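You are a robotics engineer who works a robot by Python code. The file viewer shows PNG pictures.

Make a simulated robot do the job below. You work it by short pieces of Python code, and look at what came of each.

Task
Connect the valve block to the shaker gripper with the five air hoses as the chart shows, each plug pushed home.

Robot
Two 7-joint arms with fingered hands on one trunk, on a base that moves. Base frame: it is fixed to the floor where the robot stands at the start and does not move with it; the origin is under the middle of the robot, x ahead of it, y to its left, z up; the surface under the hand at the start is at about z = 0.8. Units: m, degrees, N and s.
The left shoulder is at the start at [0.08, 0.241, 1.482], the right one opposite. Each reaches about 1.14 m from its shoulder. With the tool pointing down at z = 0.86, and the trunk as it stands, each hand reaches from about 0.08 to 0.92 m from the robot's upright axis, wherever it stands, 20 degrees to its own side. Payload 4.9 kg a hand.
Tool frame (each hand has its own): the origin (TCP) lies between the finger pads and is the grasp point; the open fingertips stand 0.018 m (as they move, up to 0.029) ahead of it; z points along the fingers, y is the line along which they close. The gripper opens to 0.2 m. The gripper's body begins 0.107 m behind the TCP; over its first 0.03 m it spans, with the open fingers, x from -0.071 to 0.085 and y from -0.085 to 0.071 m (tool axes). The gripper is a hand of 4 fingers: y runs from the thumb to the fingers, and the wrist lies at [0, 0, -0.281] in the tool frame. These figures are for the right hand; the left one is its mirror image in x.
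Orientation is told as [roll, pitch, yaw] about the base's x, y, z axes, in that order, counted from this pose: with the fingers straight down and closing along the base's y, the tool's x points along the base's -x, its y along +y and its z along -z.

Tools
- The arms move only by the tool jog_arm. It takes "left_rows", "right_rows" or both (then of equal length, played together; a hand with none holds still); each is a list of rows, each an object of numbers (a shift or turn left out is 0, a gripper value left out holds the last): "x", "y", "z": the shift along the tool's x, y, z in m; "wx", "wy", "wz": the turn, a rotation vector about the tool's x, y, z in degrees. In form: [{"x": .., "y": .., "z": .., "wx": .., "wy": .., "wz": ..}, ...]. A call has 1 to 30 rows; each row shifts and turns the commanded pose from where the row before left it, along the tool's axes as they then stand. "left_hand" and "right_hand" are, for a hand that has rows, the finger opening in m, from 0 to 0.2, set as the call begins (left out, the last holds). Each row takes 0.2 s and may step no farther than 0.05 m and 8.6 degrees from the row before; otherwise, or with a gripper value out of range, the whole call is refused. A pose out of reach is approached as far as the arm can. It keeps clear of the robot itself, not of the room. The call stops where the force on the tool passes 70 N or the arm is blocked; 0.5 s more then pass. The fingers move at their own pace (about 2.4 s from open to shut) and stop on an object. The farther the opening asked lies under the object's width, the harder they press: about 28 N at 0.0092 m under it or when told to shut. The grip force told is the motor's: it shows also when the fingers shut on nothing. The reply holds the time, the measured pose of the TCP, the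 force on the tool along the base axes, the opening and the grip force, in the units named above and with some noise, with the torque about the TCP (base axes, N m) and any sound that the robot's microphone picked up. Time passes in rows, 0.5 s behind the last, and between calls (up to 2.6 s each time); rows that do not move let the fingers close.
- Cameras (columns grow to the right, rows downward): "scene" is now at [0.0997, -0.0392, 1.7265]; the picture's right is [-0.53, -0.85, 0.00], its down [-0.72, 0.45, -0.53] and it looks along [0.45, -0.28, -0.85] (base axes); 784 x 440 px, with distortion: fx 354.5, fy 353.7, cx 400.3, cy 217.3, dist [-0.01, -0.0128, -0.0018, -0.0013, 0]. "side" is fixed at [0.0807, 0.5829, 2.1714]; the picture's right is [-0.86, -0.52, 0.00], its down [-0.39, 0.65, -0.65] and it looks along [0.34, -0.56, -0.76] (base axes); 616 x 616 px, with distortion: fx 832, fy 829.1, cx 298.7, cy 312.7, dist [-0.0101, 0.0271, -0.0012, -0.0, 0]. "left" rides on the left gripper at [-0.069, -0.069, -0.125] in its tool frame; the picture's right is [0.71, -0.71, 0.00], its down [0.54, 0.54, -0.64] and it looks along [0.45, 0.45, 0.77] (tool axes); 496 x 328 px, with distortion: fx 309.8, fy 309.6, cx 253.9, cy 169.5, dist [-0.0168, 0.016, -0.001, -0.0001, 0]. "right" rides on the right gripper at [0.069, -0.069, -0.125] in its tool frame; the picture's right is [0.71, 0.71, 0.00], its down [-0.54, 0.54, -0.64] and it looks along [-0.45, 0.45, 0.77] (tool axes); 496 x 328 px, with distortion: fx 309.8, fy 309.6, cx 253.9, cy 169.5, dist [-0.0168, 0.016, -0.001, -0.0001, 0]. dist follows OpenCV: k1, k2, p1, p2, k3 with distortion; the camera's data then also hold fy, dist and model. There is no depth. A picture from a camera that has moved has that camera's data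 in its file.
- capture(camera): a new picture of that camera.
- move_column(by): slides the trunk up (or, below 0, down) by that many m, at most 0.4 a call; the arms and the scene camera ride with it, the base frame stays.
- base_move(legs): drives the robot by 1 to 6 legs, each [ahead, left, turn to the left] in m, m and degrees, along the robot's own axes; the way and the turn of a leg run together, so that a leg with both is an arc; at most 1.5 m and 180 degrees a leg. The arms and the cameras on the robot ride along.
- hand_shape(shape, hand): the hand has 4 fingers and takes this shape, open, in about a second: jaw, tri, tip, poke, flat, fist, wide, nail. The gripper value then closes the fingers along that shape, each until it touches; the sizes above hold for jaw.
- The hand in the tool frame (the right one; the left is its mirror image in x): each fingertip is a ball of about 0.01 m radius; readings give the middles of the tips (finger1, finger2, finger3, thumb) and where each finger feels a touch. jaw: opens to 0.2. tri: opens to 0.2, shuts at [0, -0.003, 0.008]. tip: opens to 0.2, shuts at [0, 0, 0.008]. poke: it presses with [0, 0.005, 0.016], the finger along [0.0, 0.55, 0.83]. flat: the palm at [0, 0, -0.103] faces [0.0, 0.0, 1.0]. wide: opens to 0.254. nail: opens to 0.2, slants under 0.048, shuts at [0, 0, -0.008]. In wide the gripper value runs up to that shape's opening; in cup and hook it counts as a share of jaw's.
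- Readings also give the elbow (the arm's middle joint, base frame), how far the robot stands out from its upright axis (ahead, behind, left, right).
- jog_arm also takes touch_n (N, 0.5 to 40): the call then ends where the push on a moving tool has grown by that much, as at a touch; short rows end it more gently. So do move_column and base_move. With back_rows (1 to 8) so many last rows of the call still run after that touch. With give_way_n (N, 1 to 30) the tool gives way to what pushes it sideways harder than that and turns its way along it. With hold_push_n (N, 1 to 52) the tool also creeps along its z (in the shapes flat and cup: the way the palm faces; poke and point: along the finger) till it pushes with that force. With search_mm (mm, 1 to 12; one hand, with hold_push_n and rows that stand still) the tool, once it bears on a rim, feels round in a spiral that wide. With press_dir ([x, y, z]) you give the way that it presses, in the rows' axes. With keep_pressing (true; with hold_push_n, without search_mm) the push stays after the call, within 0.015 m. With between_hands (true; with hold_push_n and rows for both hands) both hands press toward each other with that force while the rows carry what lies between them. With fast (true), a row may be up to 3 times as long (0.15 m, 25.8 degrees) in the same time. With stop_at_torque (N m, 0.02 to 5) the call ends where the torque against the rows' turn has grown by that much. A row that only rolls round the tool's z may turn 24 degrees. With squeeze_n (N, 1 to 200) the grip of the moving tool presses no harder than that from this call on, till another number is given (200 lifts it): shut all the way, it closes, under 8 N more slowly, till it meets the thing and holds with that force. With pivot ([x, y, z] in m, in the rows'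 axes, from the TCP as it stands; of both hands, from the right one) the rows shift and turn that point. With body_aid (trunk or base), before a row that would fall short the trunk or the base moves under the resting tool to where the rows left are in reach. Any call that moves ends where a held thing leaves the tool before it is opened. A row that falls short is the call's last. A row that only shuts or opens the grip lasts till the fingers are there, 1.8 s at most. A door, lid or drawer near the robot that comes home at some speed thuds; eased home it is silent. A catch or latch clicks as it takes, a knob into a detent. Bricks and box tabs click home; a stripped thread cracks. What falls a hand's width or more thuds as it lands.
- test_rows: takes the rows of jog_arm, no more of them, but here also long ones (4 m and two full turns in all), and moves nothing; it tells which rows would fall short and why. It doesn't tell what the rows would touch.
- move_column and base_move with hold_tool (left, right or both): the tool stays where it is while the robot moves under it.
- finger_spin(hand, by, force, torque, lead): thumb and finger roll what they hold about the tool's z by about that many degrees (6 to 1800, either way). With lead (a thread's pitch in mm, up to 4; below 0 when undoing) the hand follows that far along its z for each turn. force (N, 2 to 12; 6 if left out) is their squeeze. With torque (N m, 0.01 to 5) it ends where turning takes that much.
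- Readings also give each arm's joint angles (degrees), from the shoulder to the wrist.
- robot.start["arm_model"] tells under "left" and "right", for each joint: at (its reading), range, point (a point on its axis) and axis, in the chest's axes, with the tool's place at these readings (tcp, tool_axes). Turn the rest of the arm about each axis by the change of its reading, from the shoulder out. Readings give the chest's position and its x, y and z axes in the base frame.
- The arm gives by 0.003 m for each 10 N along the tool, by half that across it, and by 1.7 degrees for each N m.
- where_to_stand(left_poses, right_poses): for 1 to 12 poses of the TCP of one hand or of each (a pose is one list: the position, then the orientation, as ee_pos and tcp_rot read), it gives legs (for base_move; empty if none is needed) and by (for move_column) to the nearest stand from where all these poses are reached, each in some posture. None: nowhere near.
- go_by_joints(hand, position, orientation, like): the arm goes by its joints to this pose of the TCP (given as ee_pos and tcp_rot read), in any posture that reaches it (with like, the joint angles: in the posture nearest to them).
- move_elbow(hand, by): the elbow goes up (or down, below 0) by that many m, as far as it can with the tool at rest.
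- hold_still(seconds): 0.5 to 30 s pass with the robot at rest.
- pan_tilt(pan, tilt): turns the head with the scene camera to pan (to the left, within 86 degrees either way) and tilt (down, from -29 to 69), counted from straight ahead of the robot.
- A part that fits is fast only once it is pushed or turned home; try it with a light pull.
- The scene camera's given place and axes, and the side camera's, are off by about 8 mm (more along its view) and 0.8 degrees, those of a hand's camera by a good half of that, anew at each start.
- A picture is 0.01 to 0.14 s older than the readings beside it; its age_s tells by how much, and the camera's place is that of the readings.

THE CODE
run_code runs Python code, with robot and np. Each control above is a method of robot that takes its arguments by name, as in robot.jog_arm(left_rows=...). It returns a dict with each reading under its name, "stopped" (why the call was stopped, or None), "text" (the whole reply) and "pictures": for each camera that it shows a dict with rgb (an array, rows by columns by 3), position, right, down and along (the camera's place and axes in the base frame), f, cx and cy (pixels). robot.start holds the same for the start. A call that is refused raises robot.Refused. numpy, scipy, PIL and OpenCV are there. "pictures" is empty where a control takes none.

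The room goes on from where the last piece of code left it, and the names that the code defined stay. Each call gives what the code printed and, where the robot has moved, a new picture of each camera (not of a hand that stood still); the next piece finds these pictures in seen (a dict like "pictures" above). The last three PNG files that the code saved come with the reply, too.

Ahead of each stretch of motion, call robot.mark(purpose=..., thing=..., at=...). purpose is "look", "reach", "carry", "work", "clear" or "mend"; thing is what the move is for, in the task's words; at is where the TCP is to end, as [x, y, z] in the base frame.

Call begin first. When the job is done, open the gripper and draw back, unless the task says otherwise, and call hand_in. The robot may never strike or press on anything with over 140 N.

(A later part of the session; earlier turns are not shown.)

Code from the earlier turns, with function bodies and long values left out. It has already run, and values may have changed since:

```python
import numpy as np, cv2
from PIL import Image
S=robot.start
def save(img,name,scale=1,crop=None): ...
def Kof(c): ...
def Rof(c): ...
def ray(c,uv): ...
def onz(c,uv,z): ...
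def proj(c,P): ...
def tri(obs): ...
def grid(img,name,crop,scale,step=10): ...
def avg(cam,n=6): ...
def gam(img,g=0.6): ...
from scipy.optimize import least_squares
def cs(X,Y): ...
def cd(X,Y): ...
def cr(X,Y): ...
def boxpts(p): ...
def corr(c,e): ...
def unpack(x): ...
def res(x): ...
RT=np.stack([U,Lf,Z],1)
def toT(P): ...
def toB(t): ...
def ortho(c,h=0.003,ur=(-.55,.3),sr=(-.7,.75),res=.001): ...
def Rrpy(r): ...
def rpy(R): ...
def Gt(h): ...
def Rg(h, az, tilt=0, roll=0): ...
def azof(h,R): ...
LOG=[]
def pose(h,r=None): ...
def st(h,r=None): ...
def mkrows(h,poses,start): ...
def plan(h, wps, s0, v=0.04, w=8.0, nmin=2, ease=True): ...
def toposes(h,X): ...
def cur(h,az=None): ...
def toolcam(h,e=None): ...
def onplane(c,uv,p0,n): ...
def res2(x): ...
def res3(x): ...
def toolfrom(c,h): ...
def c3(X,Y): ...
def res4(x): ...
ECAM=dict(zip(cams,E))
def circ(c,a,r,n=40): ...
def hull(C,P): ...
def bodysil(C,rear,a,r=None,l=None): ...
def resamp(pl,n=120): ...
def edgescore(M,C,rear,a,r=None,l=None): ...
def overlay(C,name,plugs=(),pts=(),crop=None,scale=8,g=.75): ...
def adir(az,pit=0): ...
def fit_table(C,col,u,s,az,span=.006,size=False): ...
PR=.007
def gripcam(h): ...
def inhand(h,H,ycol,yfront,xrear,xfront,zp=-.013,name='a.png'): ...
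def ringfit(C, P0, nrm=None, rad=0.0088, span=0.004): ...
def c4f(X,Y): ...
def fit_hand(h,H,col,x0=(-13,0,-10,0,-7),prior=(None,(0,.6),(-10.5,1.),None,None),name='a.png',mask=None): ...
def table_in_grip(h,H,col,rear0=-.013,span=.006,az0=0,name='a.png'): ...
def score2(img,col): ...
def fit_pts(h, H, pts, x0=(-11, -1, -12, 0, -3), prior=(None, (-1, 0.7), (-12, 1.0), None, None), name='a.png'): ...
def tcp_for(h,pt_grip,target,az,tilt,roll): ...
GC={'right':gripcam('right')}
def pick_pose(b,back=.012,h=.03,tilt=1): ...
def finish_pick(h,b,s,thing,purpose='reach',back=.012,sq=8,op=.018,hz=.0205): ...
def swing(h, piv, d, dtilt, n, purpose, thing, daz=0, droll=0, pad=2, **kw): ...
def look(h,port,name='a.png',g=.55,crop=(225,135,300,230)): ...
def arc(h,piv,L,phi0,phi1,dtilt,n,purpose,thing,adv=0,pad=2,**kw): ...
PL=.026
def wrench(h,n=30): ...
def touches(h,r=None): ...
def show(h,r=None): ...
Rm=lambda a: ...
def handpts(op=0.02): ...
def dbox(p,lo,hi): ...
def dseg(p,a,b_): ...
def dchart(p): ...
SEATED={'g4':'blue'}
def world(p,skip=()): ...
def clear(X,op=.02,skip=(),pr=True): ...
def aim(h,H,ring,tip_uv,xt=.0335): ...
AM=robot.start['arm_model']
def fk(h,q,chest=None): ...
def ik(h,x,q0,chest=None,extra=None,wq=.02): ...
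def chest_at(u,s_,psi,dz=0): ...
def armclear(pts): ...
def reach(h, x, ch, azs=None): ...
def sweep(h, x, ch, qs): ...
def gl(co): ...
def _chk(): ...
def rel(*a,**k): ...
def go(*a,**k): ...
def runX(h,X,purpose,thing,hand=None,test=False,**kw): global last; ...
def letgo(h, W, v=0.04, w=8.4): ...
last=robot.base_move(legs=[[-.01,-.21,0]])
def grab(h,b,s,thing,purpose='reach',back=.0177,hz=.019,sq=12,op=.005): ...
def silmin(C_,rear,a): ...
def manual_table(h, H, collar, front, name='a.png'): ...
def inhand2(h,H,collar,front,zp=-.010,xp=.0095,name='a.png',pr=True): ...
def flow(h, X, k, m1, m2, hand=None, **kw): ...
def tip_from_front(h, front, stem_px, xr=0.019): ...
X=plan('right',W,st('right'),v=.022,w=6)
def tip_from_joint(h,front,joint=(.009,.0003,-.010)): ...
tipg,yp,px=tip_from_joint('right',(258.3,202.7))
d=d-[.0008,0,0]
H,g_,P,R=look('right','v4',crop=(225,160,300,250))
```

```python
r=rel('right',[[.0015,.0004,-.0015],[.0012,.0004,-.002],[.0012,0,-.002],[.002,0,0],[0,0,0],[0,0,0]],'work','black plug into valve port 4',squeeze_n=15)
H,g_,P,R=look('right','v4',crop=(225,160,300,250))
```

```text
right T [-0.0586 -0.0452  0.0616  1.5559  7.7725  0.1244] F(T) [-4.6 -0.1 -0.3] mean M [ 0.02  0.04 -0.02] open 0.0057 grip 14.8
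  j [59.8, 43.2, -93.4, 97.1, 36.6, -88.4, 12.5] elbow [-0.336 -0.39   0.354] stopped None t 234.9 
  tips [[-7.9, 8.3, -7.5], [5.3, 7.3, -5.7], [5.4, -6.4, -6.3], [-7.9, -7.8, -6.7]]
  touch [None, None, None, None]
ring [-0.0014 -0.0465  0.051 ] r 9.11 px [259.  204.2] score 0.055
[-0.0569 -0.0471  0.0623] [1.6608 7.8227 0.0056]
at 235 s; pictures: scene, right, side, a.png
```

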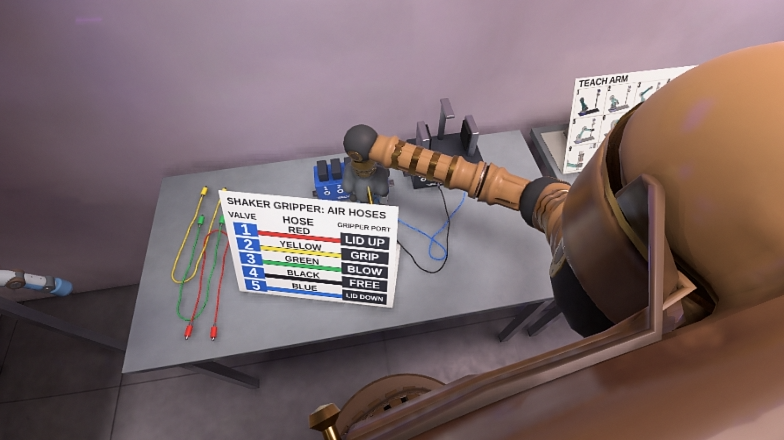

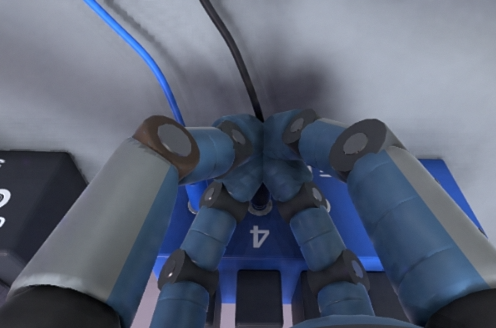

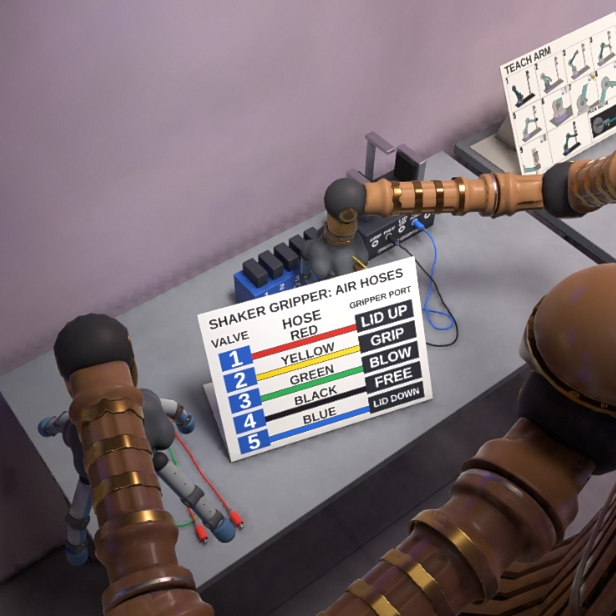

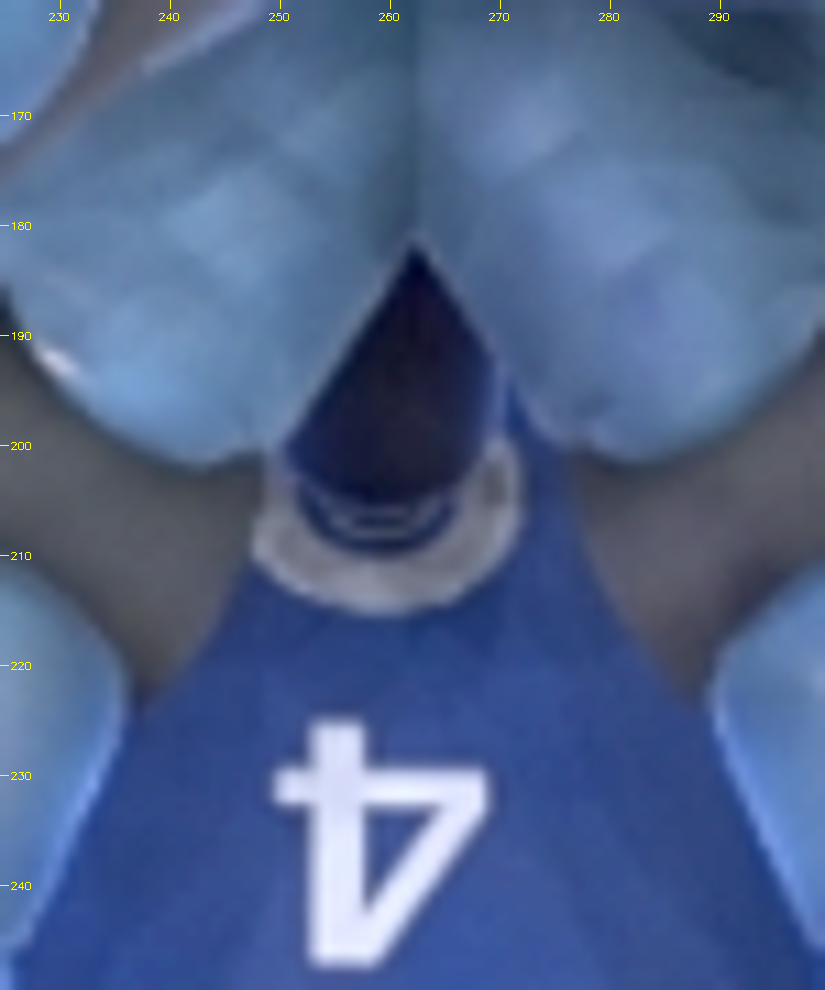

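```python
r=rel('right',[[.0025,0,0],[.0025,0,0],[.0025,0,0],[0,0,0],[0,0,0]],'work','black plug into valve port 4',squeeze_n=18)
H,g_,P,R=look('right','v4',crop=(225,160,300,250))
```

```text
right T [-0.0531 -0.0435  0.0624  1.6373  7.3488 -0.0152] F(T) [-11.7   0.1  -0.2] mean M [-0.    0.16  0.03] open 0.0054 grip 18.3
  j [58.7, 43.5, -92.5, 95.8, 37.3, -88.3, 12.1] elbow [-0.33  -0.387  0.355] stopped None t 236.1 
  tips [[-7.8, 8.3, -7.2], [4.0, 6.8, -5.2], [4.1, -5.5, -4.9], [-7.9, -7.8, -6.7]]
  touch [None, None, None, None]
ring [-0.0014 -0.0459  0.0506] r 8.8 px [258.3 200.6] score 0.036
[-0.0526 -0.0459  0.0623] [ 1.6699  7.3856 -0.0134]
at 236 s; pictures: scene, right, side, a.png
```

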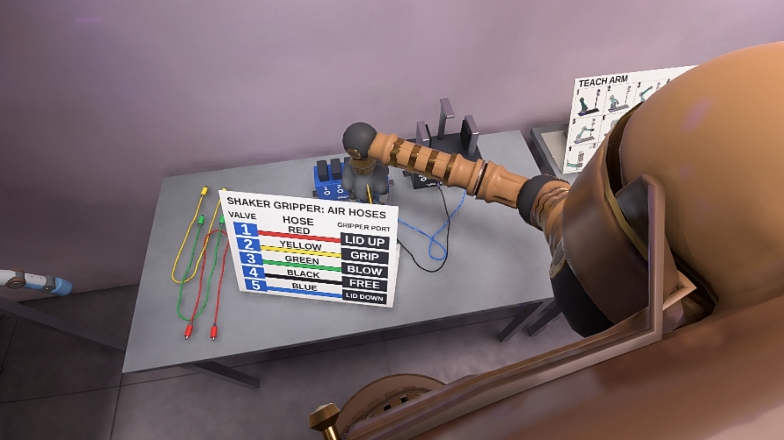

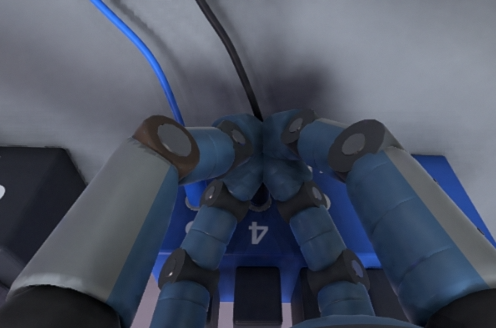

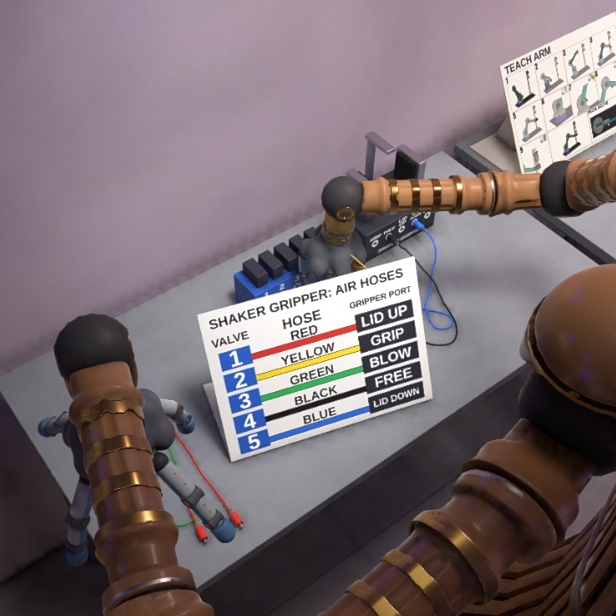

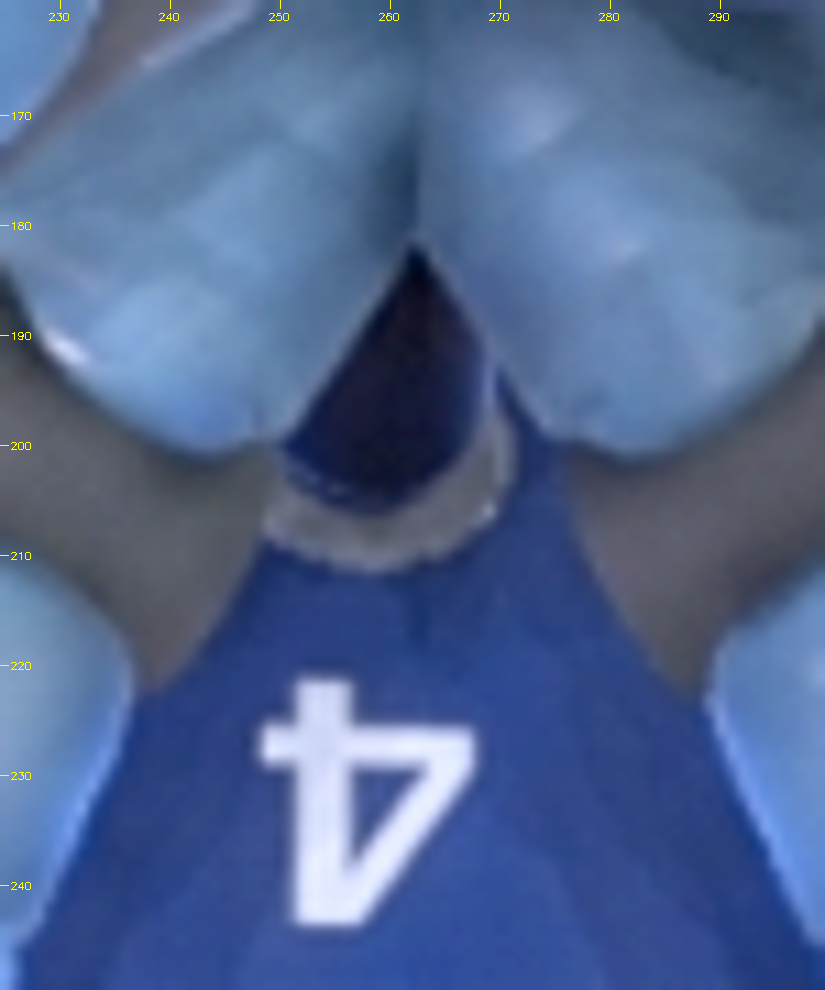

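```python
r=rel('right',[[.002,-.0005,0],[.002,-.0003,0],[.002,0,0],[0,0,0],[0,0,0]],'work','black plug into valve port 4')
H,g_,P,R=look('right','v4',crop=(225,160,300,250))
```

```text
right T [-0.0473 -0.0455  0.0627  1.5371  7.2074 -0.1566] F(T) [-15.8  -1.1   0.8] mean M [0.01 0.2  0.01] open 0.0054 grip 18.1
  j [58.1, 43.7, -91.9, 95.0, 37.6, -88.3, 11.8] elbow [-0.326 -0.383  0.356] stopped None t 237.3 HEARD snap
  tips [[-7.8, 8.3, -7.2], [3.9, 6.9, -4.8], [4.2, -5.2, -4.5], [-7.9, -7.8, -6.7]]
  touch [None, None, None, None]
ring [-0.0014 -0.0462  0.0505] r 7.99 px [260.3 197.2] score 0.032
[-0.0495 -0.0472  0.0629] [ 1.481   7.2508 -0.1145]
at 237 s; pictures: scene, right, side, a.png
```

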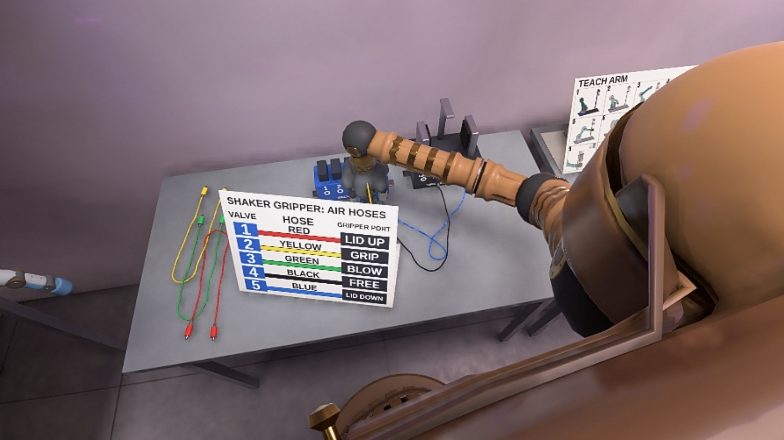

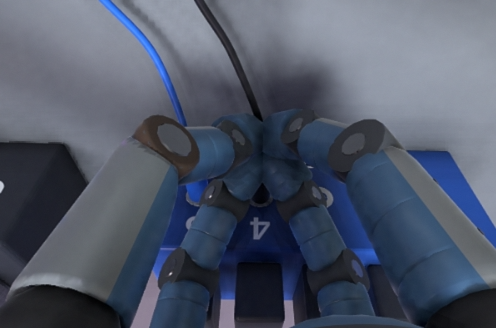

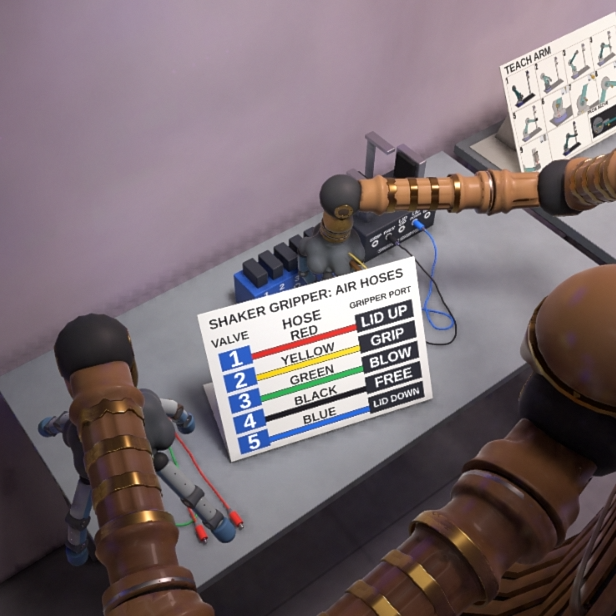

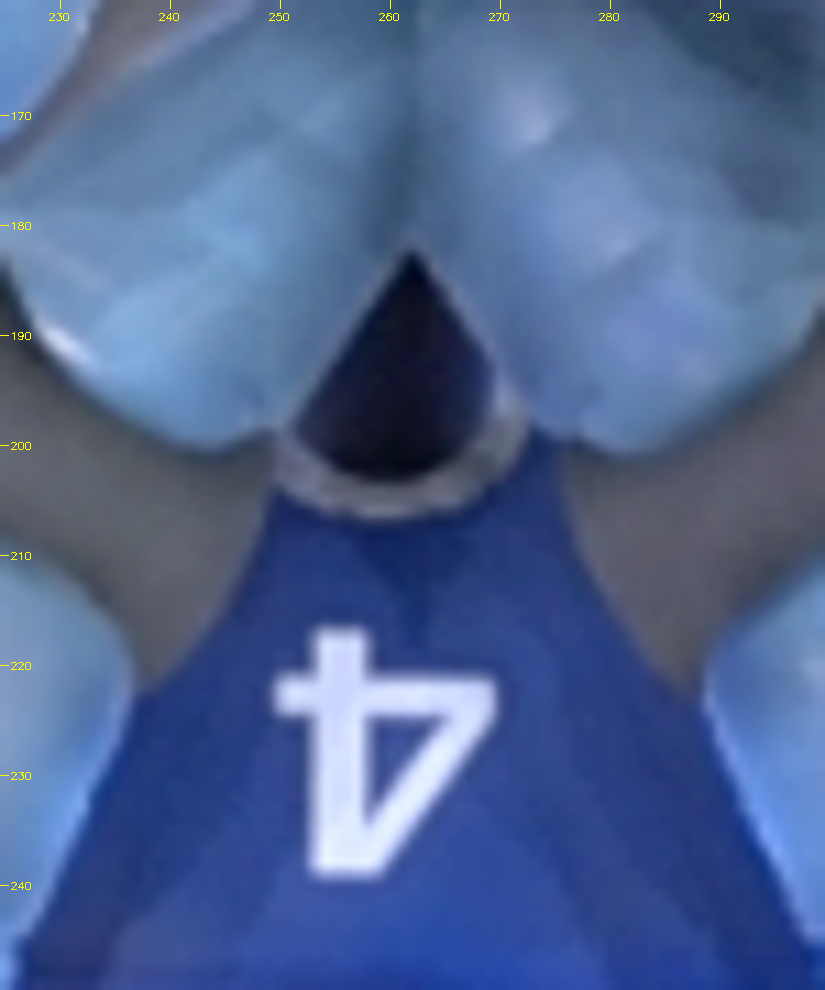

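```python
SEATED['v4']='black'
r=rel('right',[[-.005,0,0],[-.005,0,0],[-.003,0,0],[0,0,0],[0,0,0]],'work','light pull on the black plug in valve port 4')
H,g_,P,R=look('right','v4',crop=(225,160,300,250))
S0=corr(S['pictures']['side'],ECAM['side'])
ims=[l['pictures']['side']['rgb'].astype(float) for l in LOG if 'side' in l.get('pictures',{})];print(len(ims))
grid(gam(S0['rgb'],.9),'b.png',(60,345,260,555),5)
Hc,_=avg('scene',16);Cc=corr(Hc,ECAM['scene']);grid(gam(Hc['rgb'],.9),'c.png',(150,175,260,350),6)
for uv in [(516.9,218.8),(527.5,221),(521.5,230.5),(516.5,228),(522.8,215.5),(507,226),(506,233)]:
    Rg_=RT@Rm([92.1,.1,-.4]);P_=toB([-.2349,-.3114,.0358]);print(uv,((onplane(S0,uv,P_,Rg_[:,1])-P_)@Rg_*1e3).round(0))
```

```text
right T [-0.0535 -0.0474  0.0629  1.2955  8.1247 -0.0919] F(T) [2.7 0.5 0.7] mean M [ 0.04 -0.04  0.  ] open 0.0052 grip 18.0
  j [59.7, 43.1, -93.0, 97.0, 36.1, -88.6, 12.5] elbow [-0.336 -0.39   0.353] stopped None t 238.4 
  tips [[-7.4, 8.4, -7.8], [4.9, 5.8, -5.3], [4.2, -5.0, -5.0], [-6.8, -6.6, -7.1]]
  touch [None, None, None, None]
ring [-0.0014 -0.0458  0.0509] r 8.81 px [261.9 199.7] score 0.044
[-0.0534 -0.0479  0.0633] [ 1.2951  8.0787 -0.1083]
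0
(516.9, 218.8) [-91.   0. 163.]
(527.5, 221) [-135.   -0.  131.]
(521.5, 230.5) [-122.    0.  111.]
(516.5, 228) [-100.    0.  132.]
(522.8, 215.5) [-110.    0.  162.]
(507, 226) [-61.  -0. 160.]
(506, 233) [-65.   0. 138.]
at 238 s; pictures: scene, right, side, a.png, b.png, c.png
```

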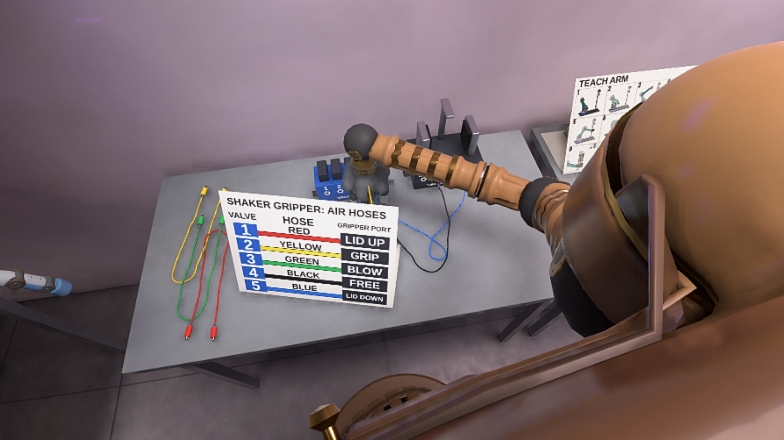

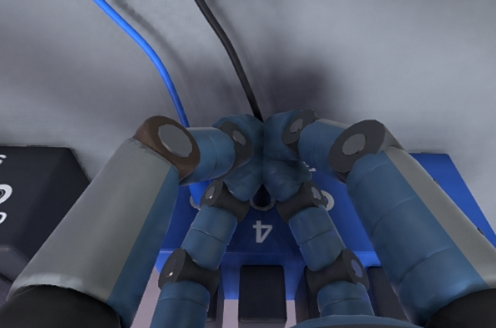

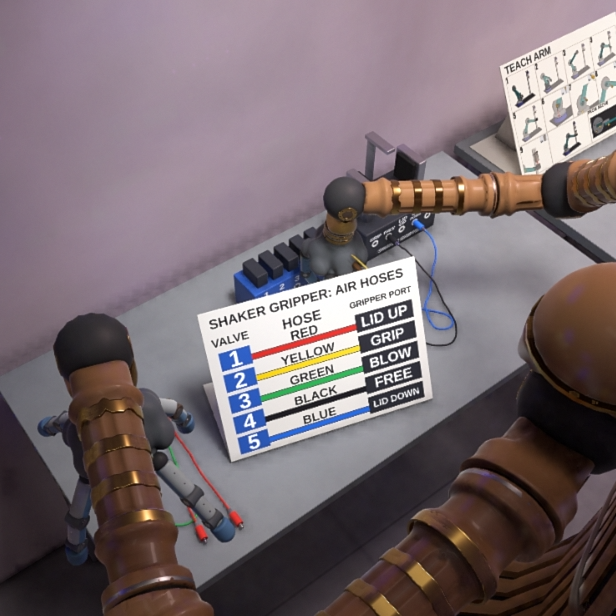

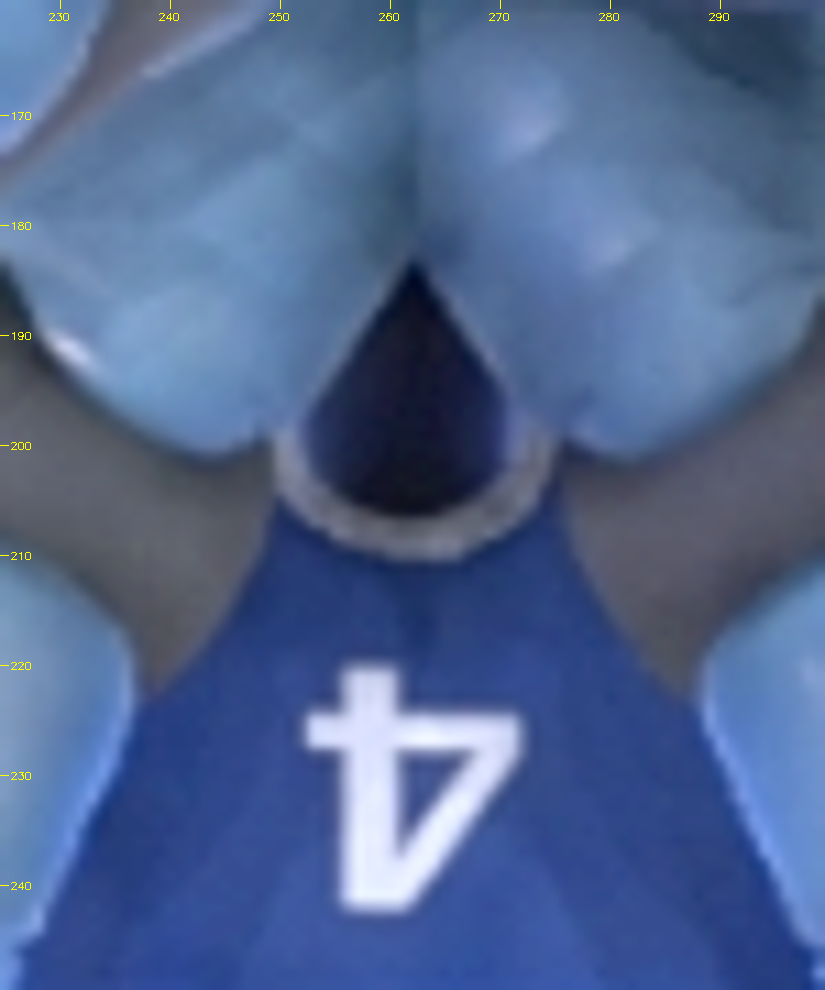

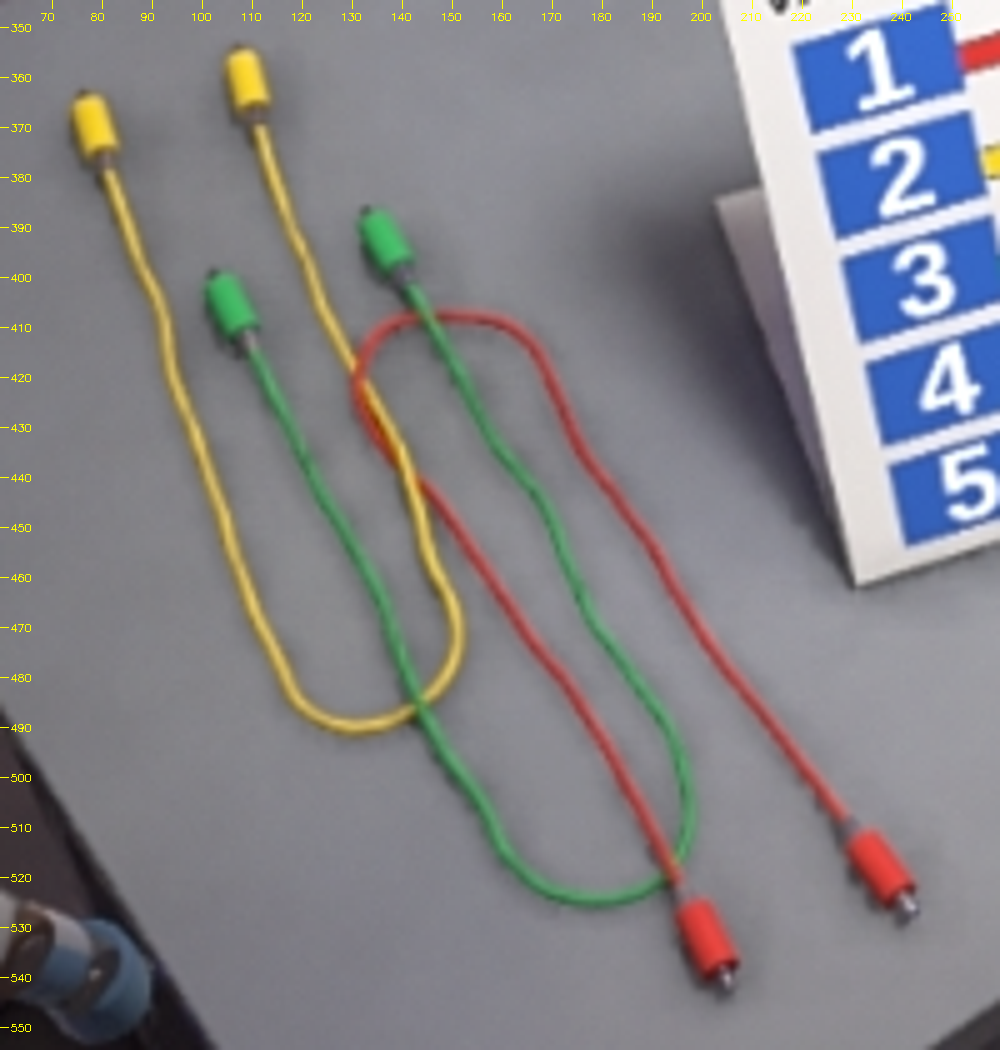

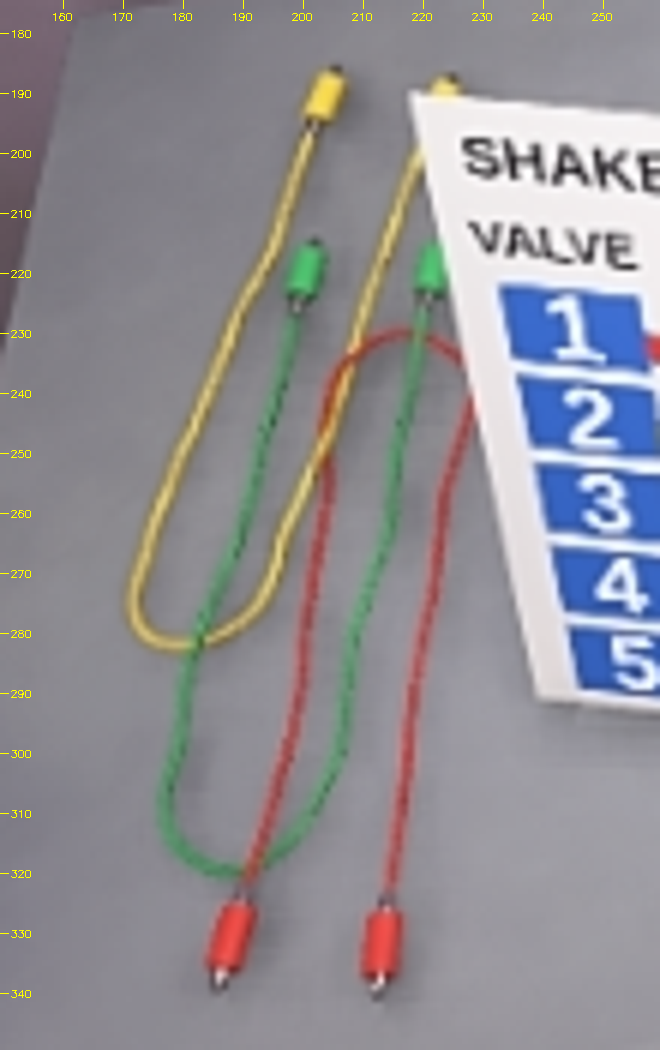

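```python
cs,_=avg('side',6);cc,r_=avg('scene',6);ch_,_=avg('right',4)
Image.fromarray(cs['rgb']).resize((1232,1232),Image.BICUBIC).save('a.png')
Image.fromarray(cc['rgb']).resize((1568,880),Image.BICUBIC).save('b.png')
Image.fromarray(ch_['rgb']).resize((992,656),Image.BICUBIC).save('c.png')
print(r_['text'])
```

```text
taken
at 238 s; pictures: a.png, b.png, c.png
```

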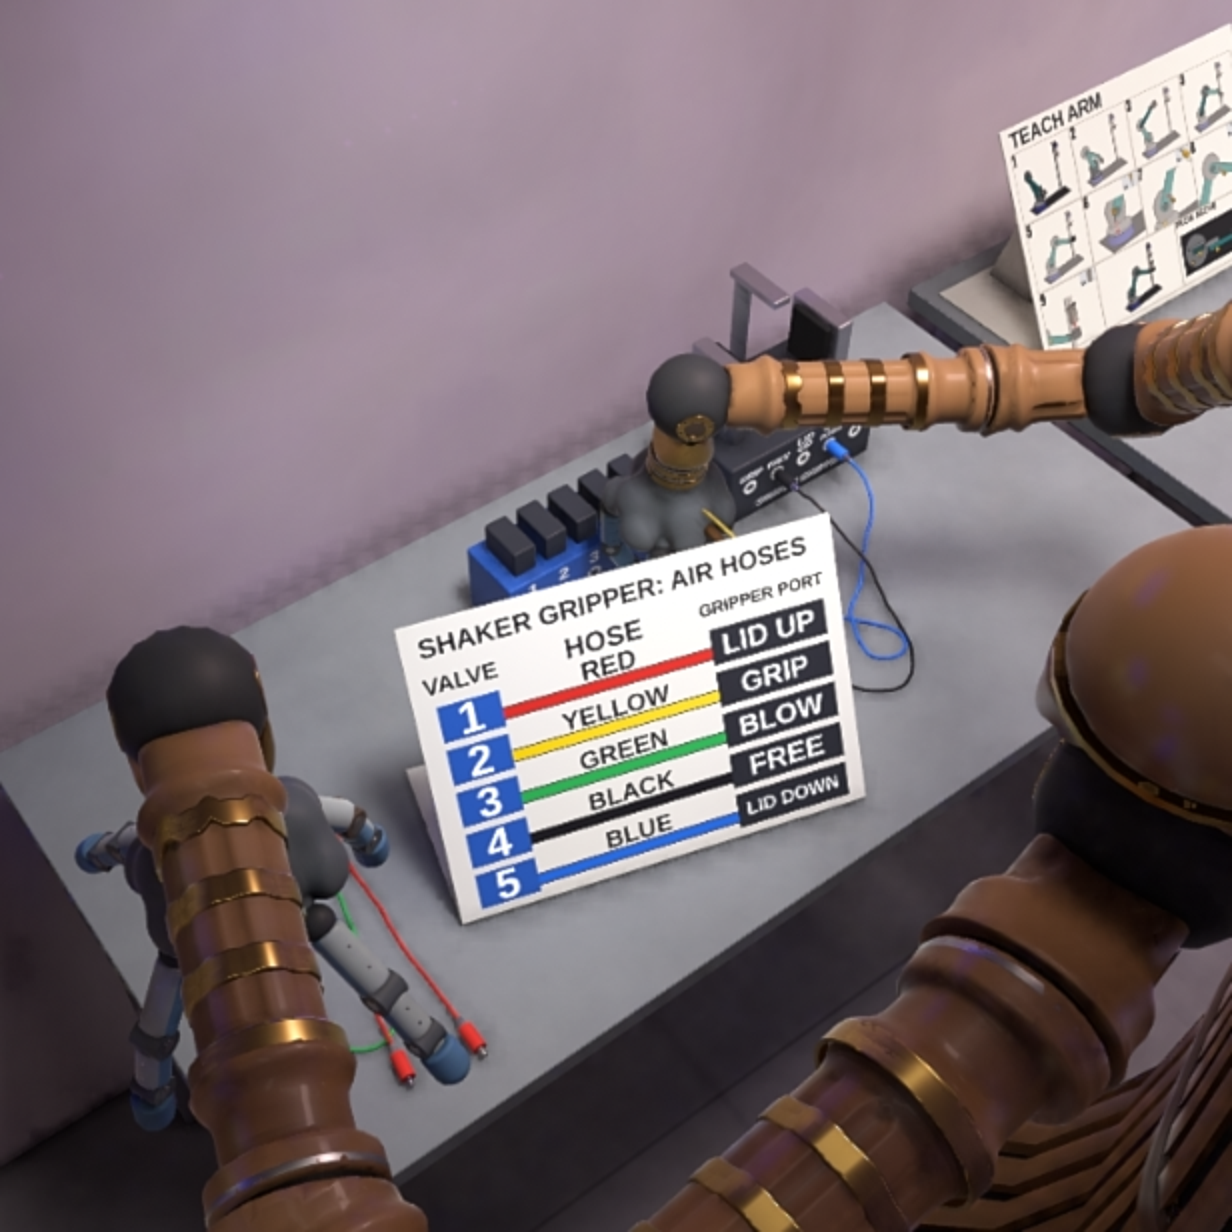

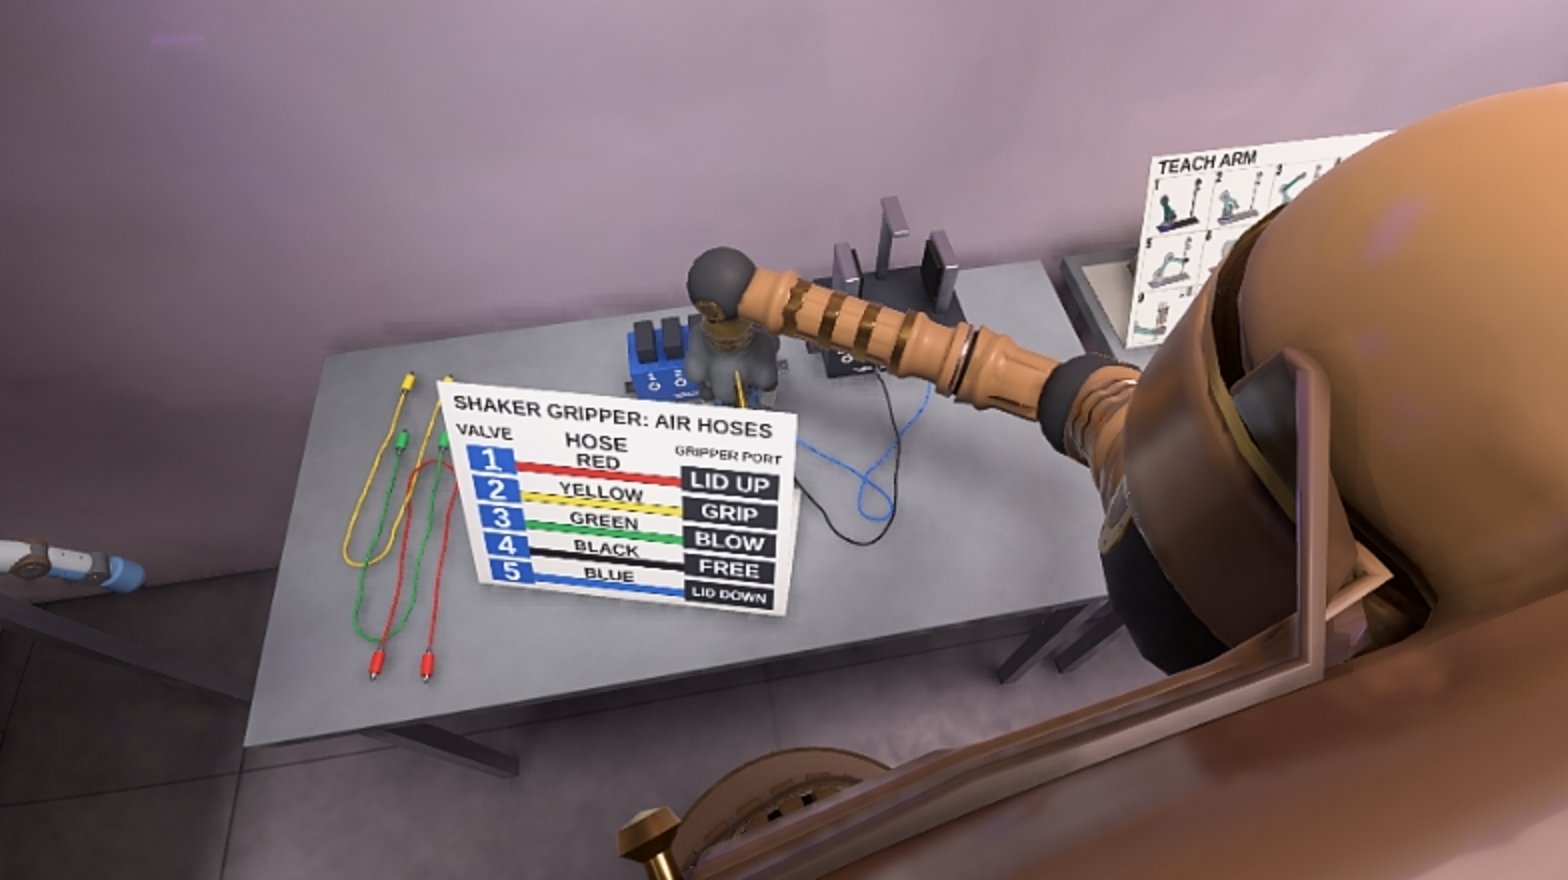

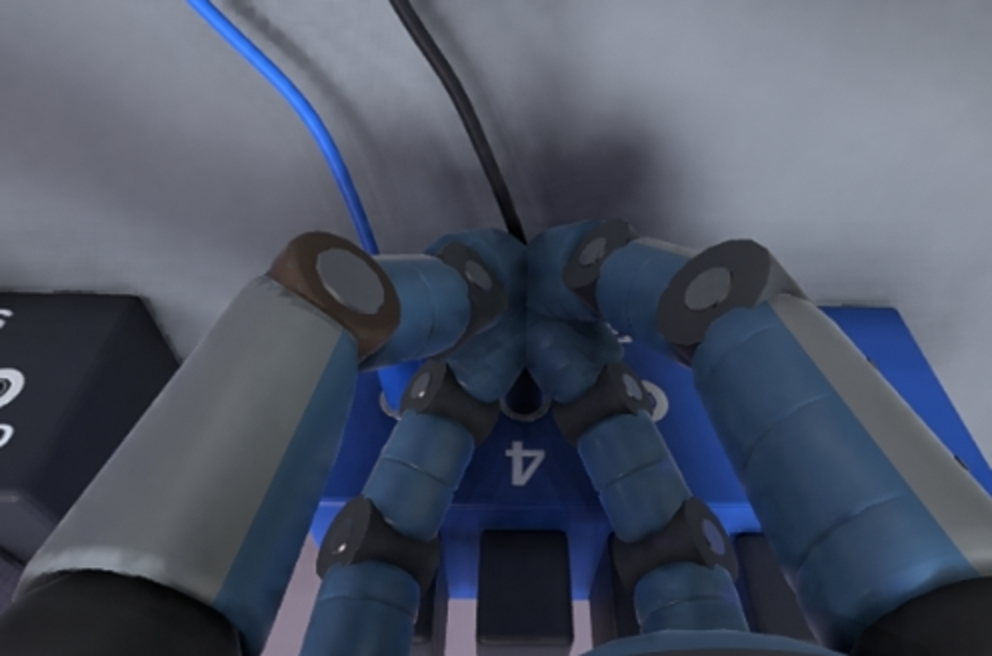

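```python
print(np.array(AM['right']['range']).tolist())
print({k:v for k,v in last.items() if k not in('text','pictures') and not k.startswith('right')})
def simpath(X,q0,ch,h='right'):
    out=[];q=np.array(q0,float)
    for x in X:
        q,ep,er=ik(h,x,q,ch);p,R,pts=fk(h,q,ch);out.append((q.copy(),ep,er,toT(pts[3]),armclear(pts)))
    return out
def rep(out,X,step=4):
    for i in list(range(0,len(out),step))+[len(out)-1]:
        q,ep,er,el,c=out[i];print(i,np.round(X[i][:4],2),q.round(0),'err',round(ep,1),round(er,1),'elbow',el.round(2),'clr',round(c,3))
for B in [(-.76,.28,37),(-.76,.25,22)]:
    ch=chest_at(B[0]+.08*np.cos(np.radians(B[2])),B[1]+.08*np.sin(np.radians(B[2])),B[2]) if False else chest_at(*B)
    print(B,'shoulder',toT(fk('right',last['right_joint angles'],ch)[2][1]).round(3))
    for x in ([-.316,.402,.016,-180,0,0],):
        for q,az,el,c in sweep('right',np.array(x),ch,np.array([40,20,90,0,-60.])):
            print(q.round(0),'az at j7=0',round(az),'elbow',el.round(2),'clr',round(c,3))
print(toT(last['chest position']))
Image.fromarray(robot.start['pictures']['scene']['rgb']).resize((1568,880)).save('a.png')
```

```text
[[-107.0, 107.0], [-66.0, 124.0], [-147.0, 147.0], [2.0, 147.0], [-164.0, 164.0], [-115.0, 115.0], [-172.0, 172.0]]
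{'stopped': None, 'time_s': 238.4, 'left_ee_pos': [0.5409, 0.2286, 1.1981], 'left_tcp_rot': [-0.1, 0.2, -0.4], 'left_force': [0.5, -0.2, -0.6], 'left_mean force': [0.11, 0.15, 0.14], 'left_moment': [-0.01, -0.01, -0.02], 'left_opening': 0.1997, 'left_gripper_force': 0.0, 'left_shape': 'tip', 'left_fingertips': [[-0.1442, 0.0004, -0.0122], [0.0001, 0.1096, 0.0075], [0.1447, -0.0005, -0.0138], [0.0003, -0.1096, 0.0081]], 'left_joint angles': [79.6, 86.3, -87.1, 119.8, 88.1, -94.3, 130.1], 'left_elbow': [0.1949, 0.4626, 1.4539], 'trunk travel left (down, up)': [-0.497, 0.343], 'robot x, y, heading': [-0.0097, -0.2117, -0.4], 'stands out': [0.714, 0.3, 0.755, 0.575], 'chest position': [-0.0054, -0.2075, 1.4792], 'chest axes': [[1.0, -0.0063, -0.0039], [0.0063, 1.0, -0.0009], [0.0039, 0.0009, 1.0]], 'head pan, tilt': [-31.9, 57.7]}
(-0.76, 0.28, 37) shoulder [-0.555  0.132  0.682]
[  32.   83. -145.  116.   51.  -47.    0.] az at j7=0 95 elbow [-0.12  0.19  0.6 ] clr 0.142
[  47.   71. -135.  116.   49.  -63.    0.] az at j7=0 79 elbow [-0.14  0.09  0.51] clr 0.114
[  68.   49. -125.  116.   38.  -84.    0.] az at j7=0 56 elbow [-0.26 -0.    0.37] clr 0.048
[ 68. -29. -55. 116. -24. -97.   0.] az at j7=0 -28 elbow [-0.71  0.27  0.28] clr 0.171
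[  47.  -19.  -45.  116.  -14. -102.    0.] az at j7=0 -14 elbow [-0.66  0.18  0.25] clr 0.171
[  32.  -15.  -35.  116.   -9. -103.    0.] az at j7=0 -8 elbow [-0.64  0.15  0.24] clr 0.171
[  19.  -13.  -25.  116.   -6. -104.    0.] az at j7=0 -4 elbow [-0.62  0.13  0.24] clr 0.171
[   7.  -12.  -15.  116.   -3. -104.    0.] az at j7=0 -1 elbow [-0.61  0.11  0.24] clr 0.17
[  -5.  -12.   -5.  116.   -1. -104.    0.] az at j7=0 2 elbow [-0.59  0.1   0.24] clr 0.169
[ -17.  -12.    5.  116.    1. -104.    0.] az at j7=0 5 elbow [-0.58  0.09  0.24] clr 0.169
[ -30.  -12.   15.  116.    3. -104.    0.] az at j7=0 8 elbow [-0.57  0.08  0.24] clr 0.17
[ -42.  -13.   25.  116.    6. -104.    0.] az at j7=0 11 elbow [-0.55  0.06  0.24] clr 0.171
[ -55.  -15.   35.  116.    9. -103.    0.] az at j7=0 15 elbow [-0.53  0.05  0.24] clr 0.171
[ -70.  -19.   45.  116.   14. -102.    0.] az at j7=0 21 elbow [-0.49  0.03  0.25] clr 0.168
[-91. -29.  55. 116.  24. -97.   0.] az at j7=0 35 elbow [-0.4  -0.    0.28] clr 0.108
[-91.  49. 125. 116. -38. -84.   0.] az at j7=0 -49 elbow [-0.72  0.41  0.37] clr 0.171
[-70.  71. 135. 116. -49. -63.   0.] az at j7=0 -73 elbow [-0.64  0.54  0.51] clr 0.171
[-55.  83. 145. 116. -51. -47.   0.] az at j7=0 -88 elbow [-0.55  0.57  0.6 ] clr 0.171
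(-0.76, 0.25, 22) shoulder [-0.6    0.054  0.682]
[  27.   67. -125.  105.   56.  -66.    0.] az at j7=0 70 elbow [-0.2   0.05  0.49] clr 0.116
[  37.   52. -115.  105.   46.  -81.    0.] az at j7=0 57 elbow [-0.26  0.    0.39] clr 0.069
[  48.   32. -105.  105.   31.  -95.    0.] az at j7=0 39 elbow [-0.38 -0.01  0.3 ] clr 0.092
[  61.    6.  -95.  104.    6. -104.    0.] az at j7=0 12 elbow [-0.54  0.06  0.24] clr 0.17
[  61.   -6.  -85.  104.   -6. -104.    0.] az at j7=0 -1 elbow [-0.61  0.11  0.24] clr 0.17
[  48.   -2.  -75.  105.   -2. -104.    0.] az at j7=0 4 elbow [-0.59  0.09  0.24] clr 0.168
[  37.   -1.  -65.  105.   -1. -104.    0.] az at j7=0 5 elbow [-0.58  0.09  0.24] clr 0.168
[  27.   -1.  -55.  105.   -1. -104.    0.] az at j7=0 5 elbow [-0.58  0.09  0.24] clr 0.168
[  17.   -1.  -45.  105.   -0. -104.    0.] az at j7=0 5 elbow [-0.58  0.09  0.24] clr 0.168
[   7.   -1.  -35.  105.   -0. -104.    0.] az at j7=0 5 elbow [-0.58  0.09  0.24] clr 0.168
[  -4.   -1.  -25.  105.   -0. -104.    0.] az at j7=0 6 elbow [-0.58  0.09  0.23] clr 0.168
[ -14.   -1.  -15.  105.   -0. -104.    0.] az at j7=0 6 elbow [-0.58  0.08  0.23] clr 0.168
[ -24.   -1.   -5.  105.    0. -104.    0.] az at j7=0 6 elbow [-0.58  0.08  0.23] clr 0.168
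[ -34.   -1.    5.  105.    0. -104.    0.] az at j7=0 6 elbow [-0.57  0.08  0.23] clr 0.168
[ -44.   -1.   15.  105.    0. -104.    0.] az at j7=0 6 elbow [-0.57  0.08  0.24] clr 0.168
[ -54.   -1.   25.  105.    0. -104.    0.] az at j7=0 6 elbow [-0.57  0.08  0.24] clr 0.168
[ -64.   -1.   35.  105.    0. -104.    0.] az at j7=0 6 elbow [-0.57  0.08  0.24] clr 0.168
[ -74.   -1.   45.  105.    1. -104.    0.] az at j7=0 6 elbow [-0.57  0.08  0.24] clr 0.168
[ -84.   -1.   55.  105.    1. -104.    0.] az at j7=0 7 elbow [-0.57  0.08  0.24] clr 0.168
[ -95.   -1.   65.  105.    1. -104.    0.] az at j7=0 7 elbow [-0.57  0.08  0.24] clr 0.168
[-105.   -2.   75.  104.    2. -104.    0.] az at j7=0 7 elbow [-0.57  0.08  0.24] clr 0.168
[-105.   32.  105.  104.  -31.  -95.    0.] az at j7=0 -28 elbow [-0.71  0.26  0.3 ] clr 0.171
[-95.  52. 115. 105. -46. -81.   0.] az at j7=0 -45 elbow [-0.72  0.38  0.39] clr 0.171
[-84.  67. 125. 105. -56. -66.   0.] az at j7=0 -58 elbow [-0.68  0.45  0.49] clr 0.171
[-74.  79. 135. 105. -63. -52.   0.] az at j7=0 -68 elbow [-0.62  0.49  0.57] clr 0.171
[-64.  87. 145. 105. -67. -39.   0.] az at j7=0 -76 elbow [-0.55  0.5   0.63] clr 0.171
[-0.7581 -0.0373  0.6792]
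at 238 s; pictures: a.png
```

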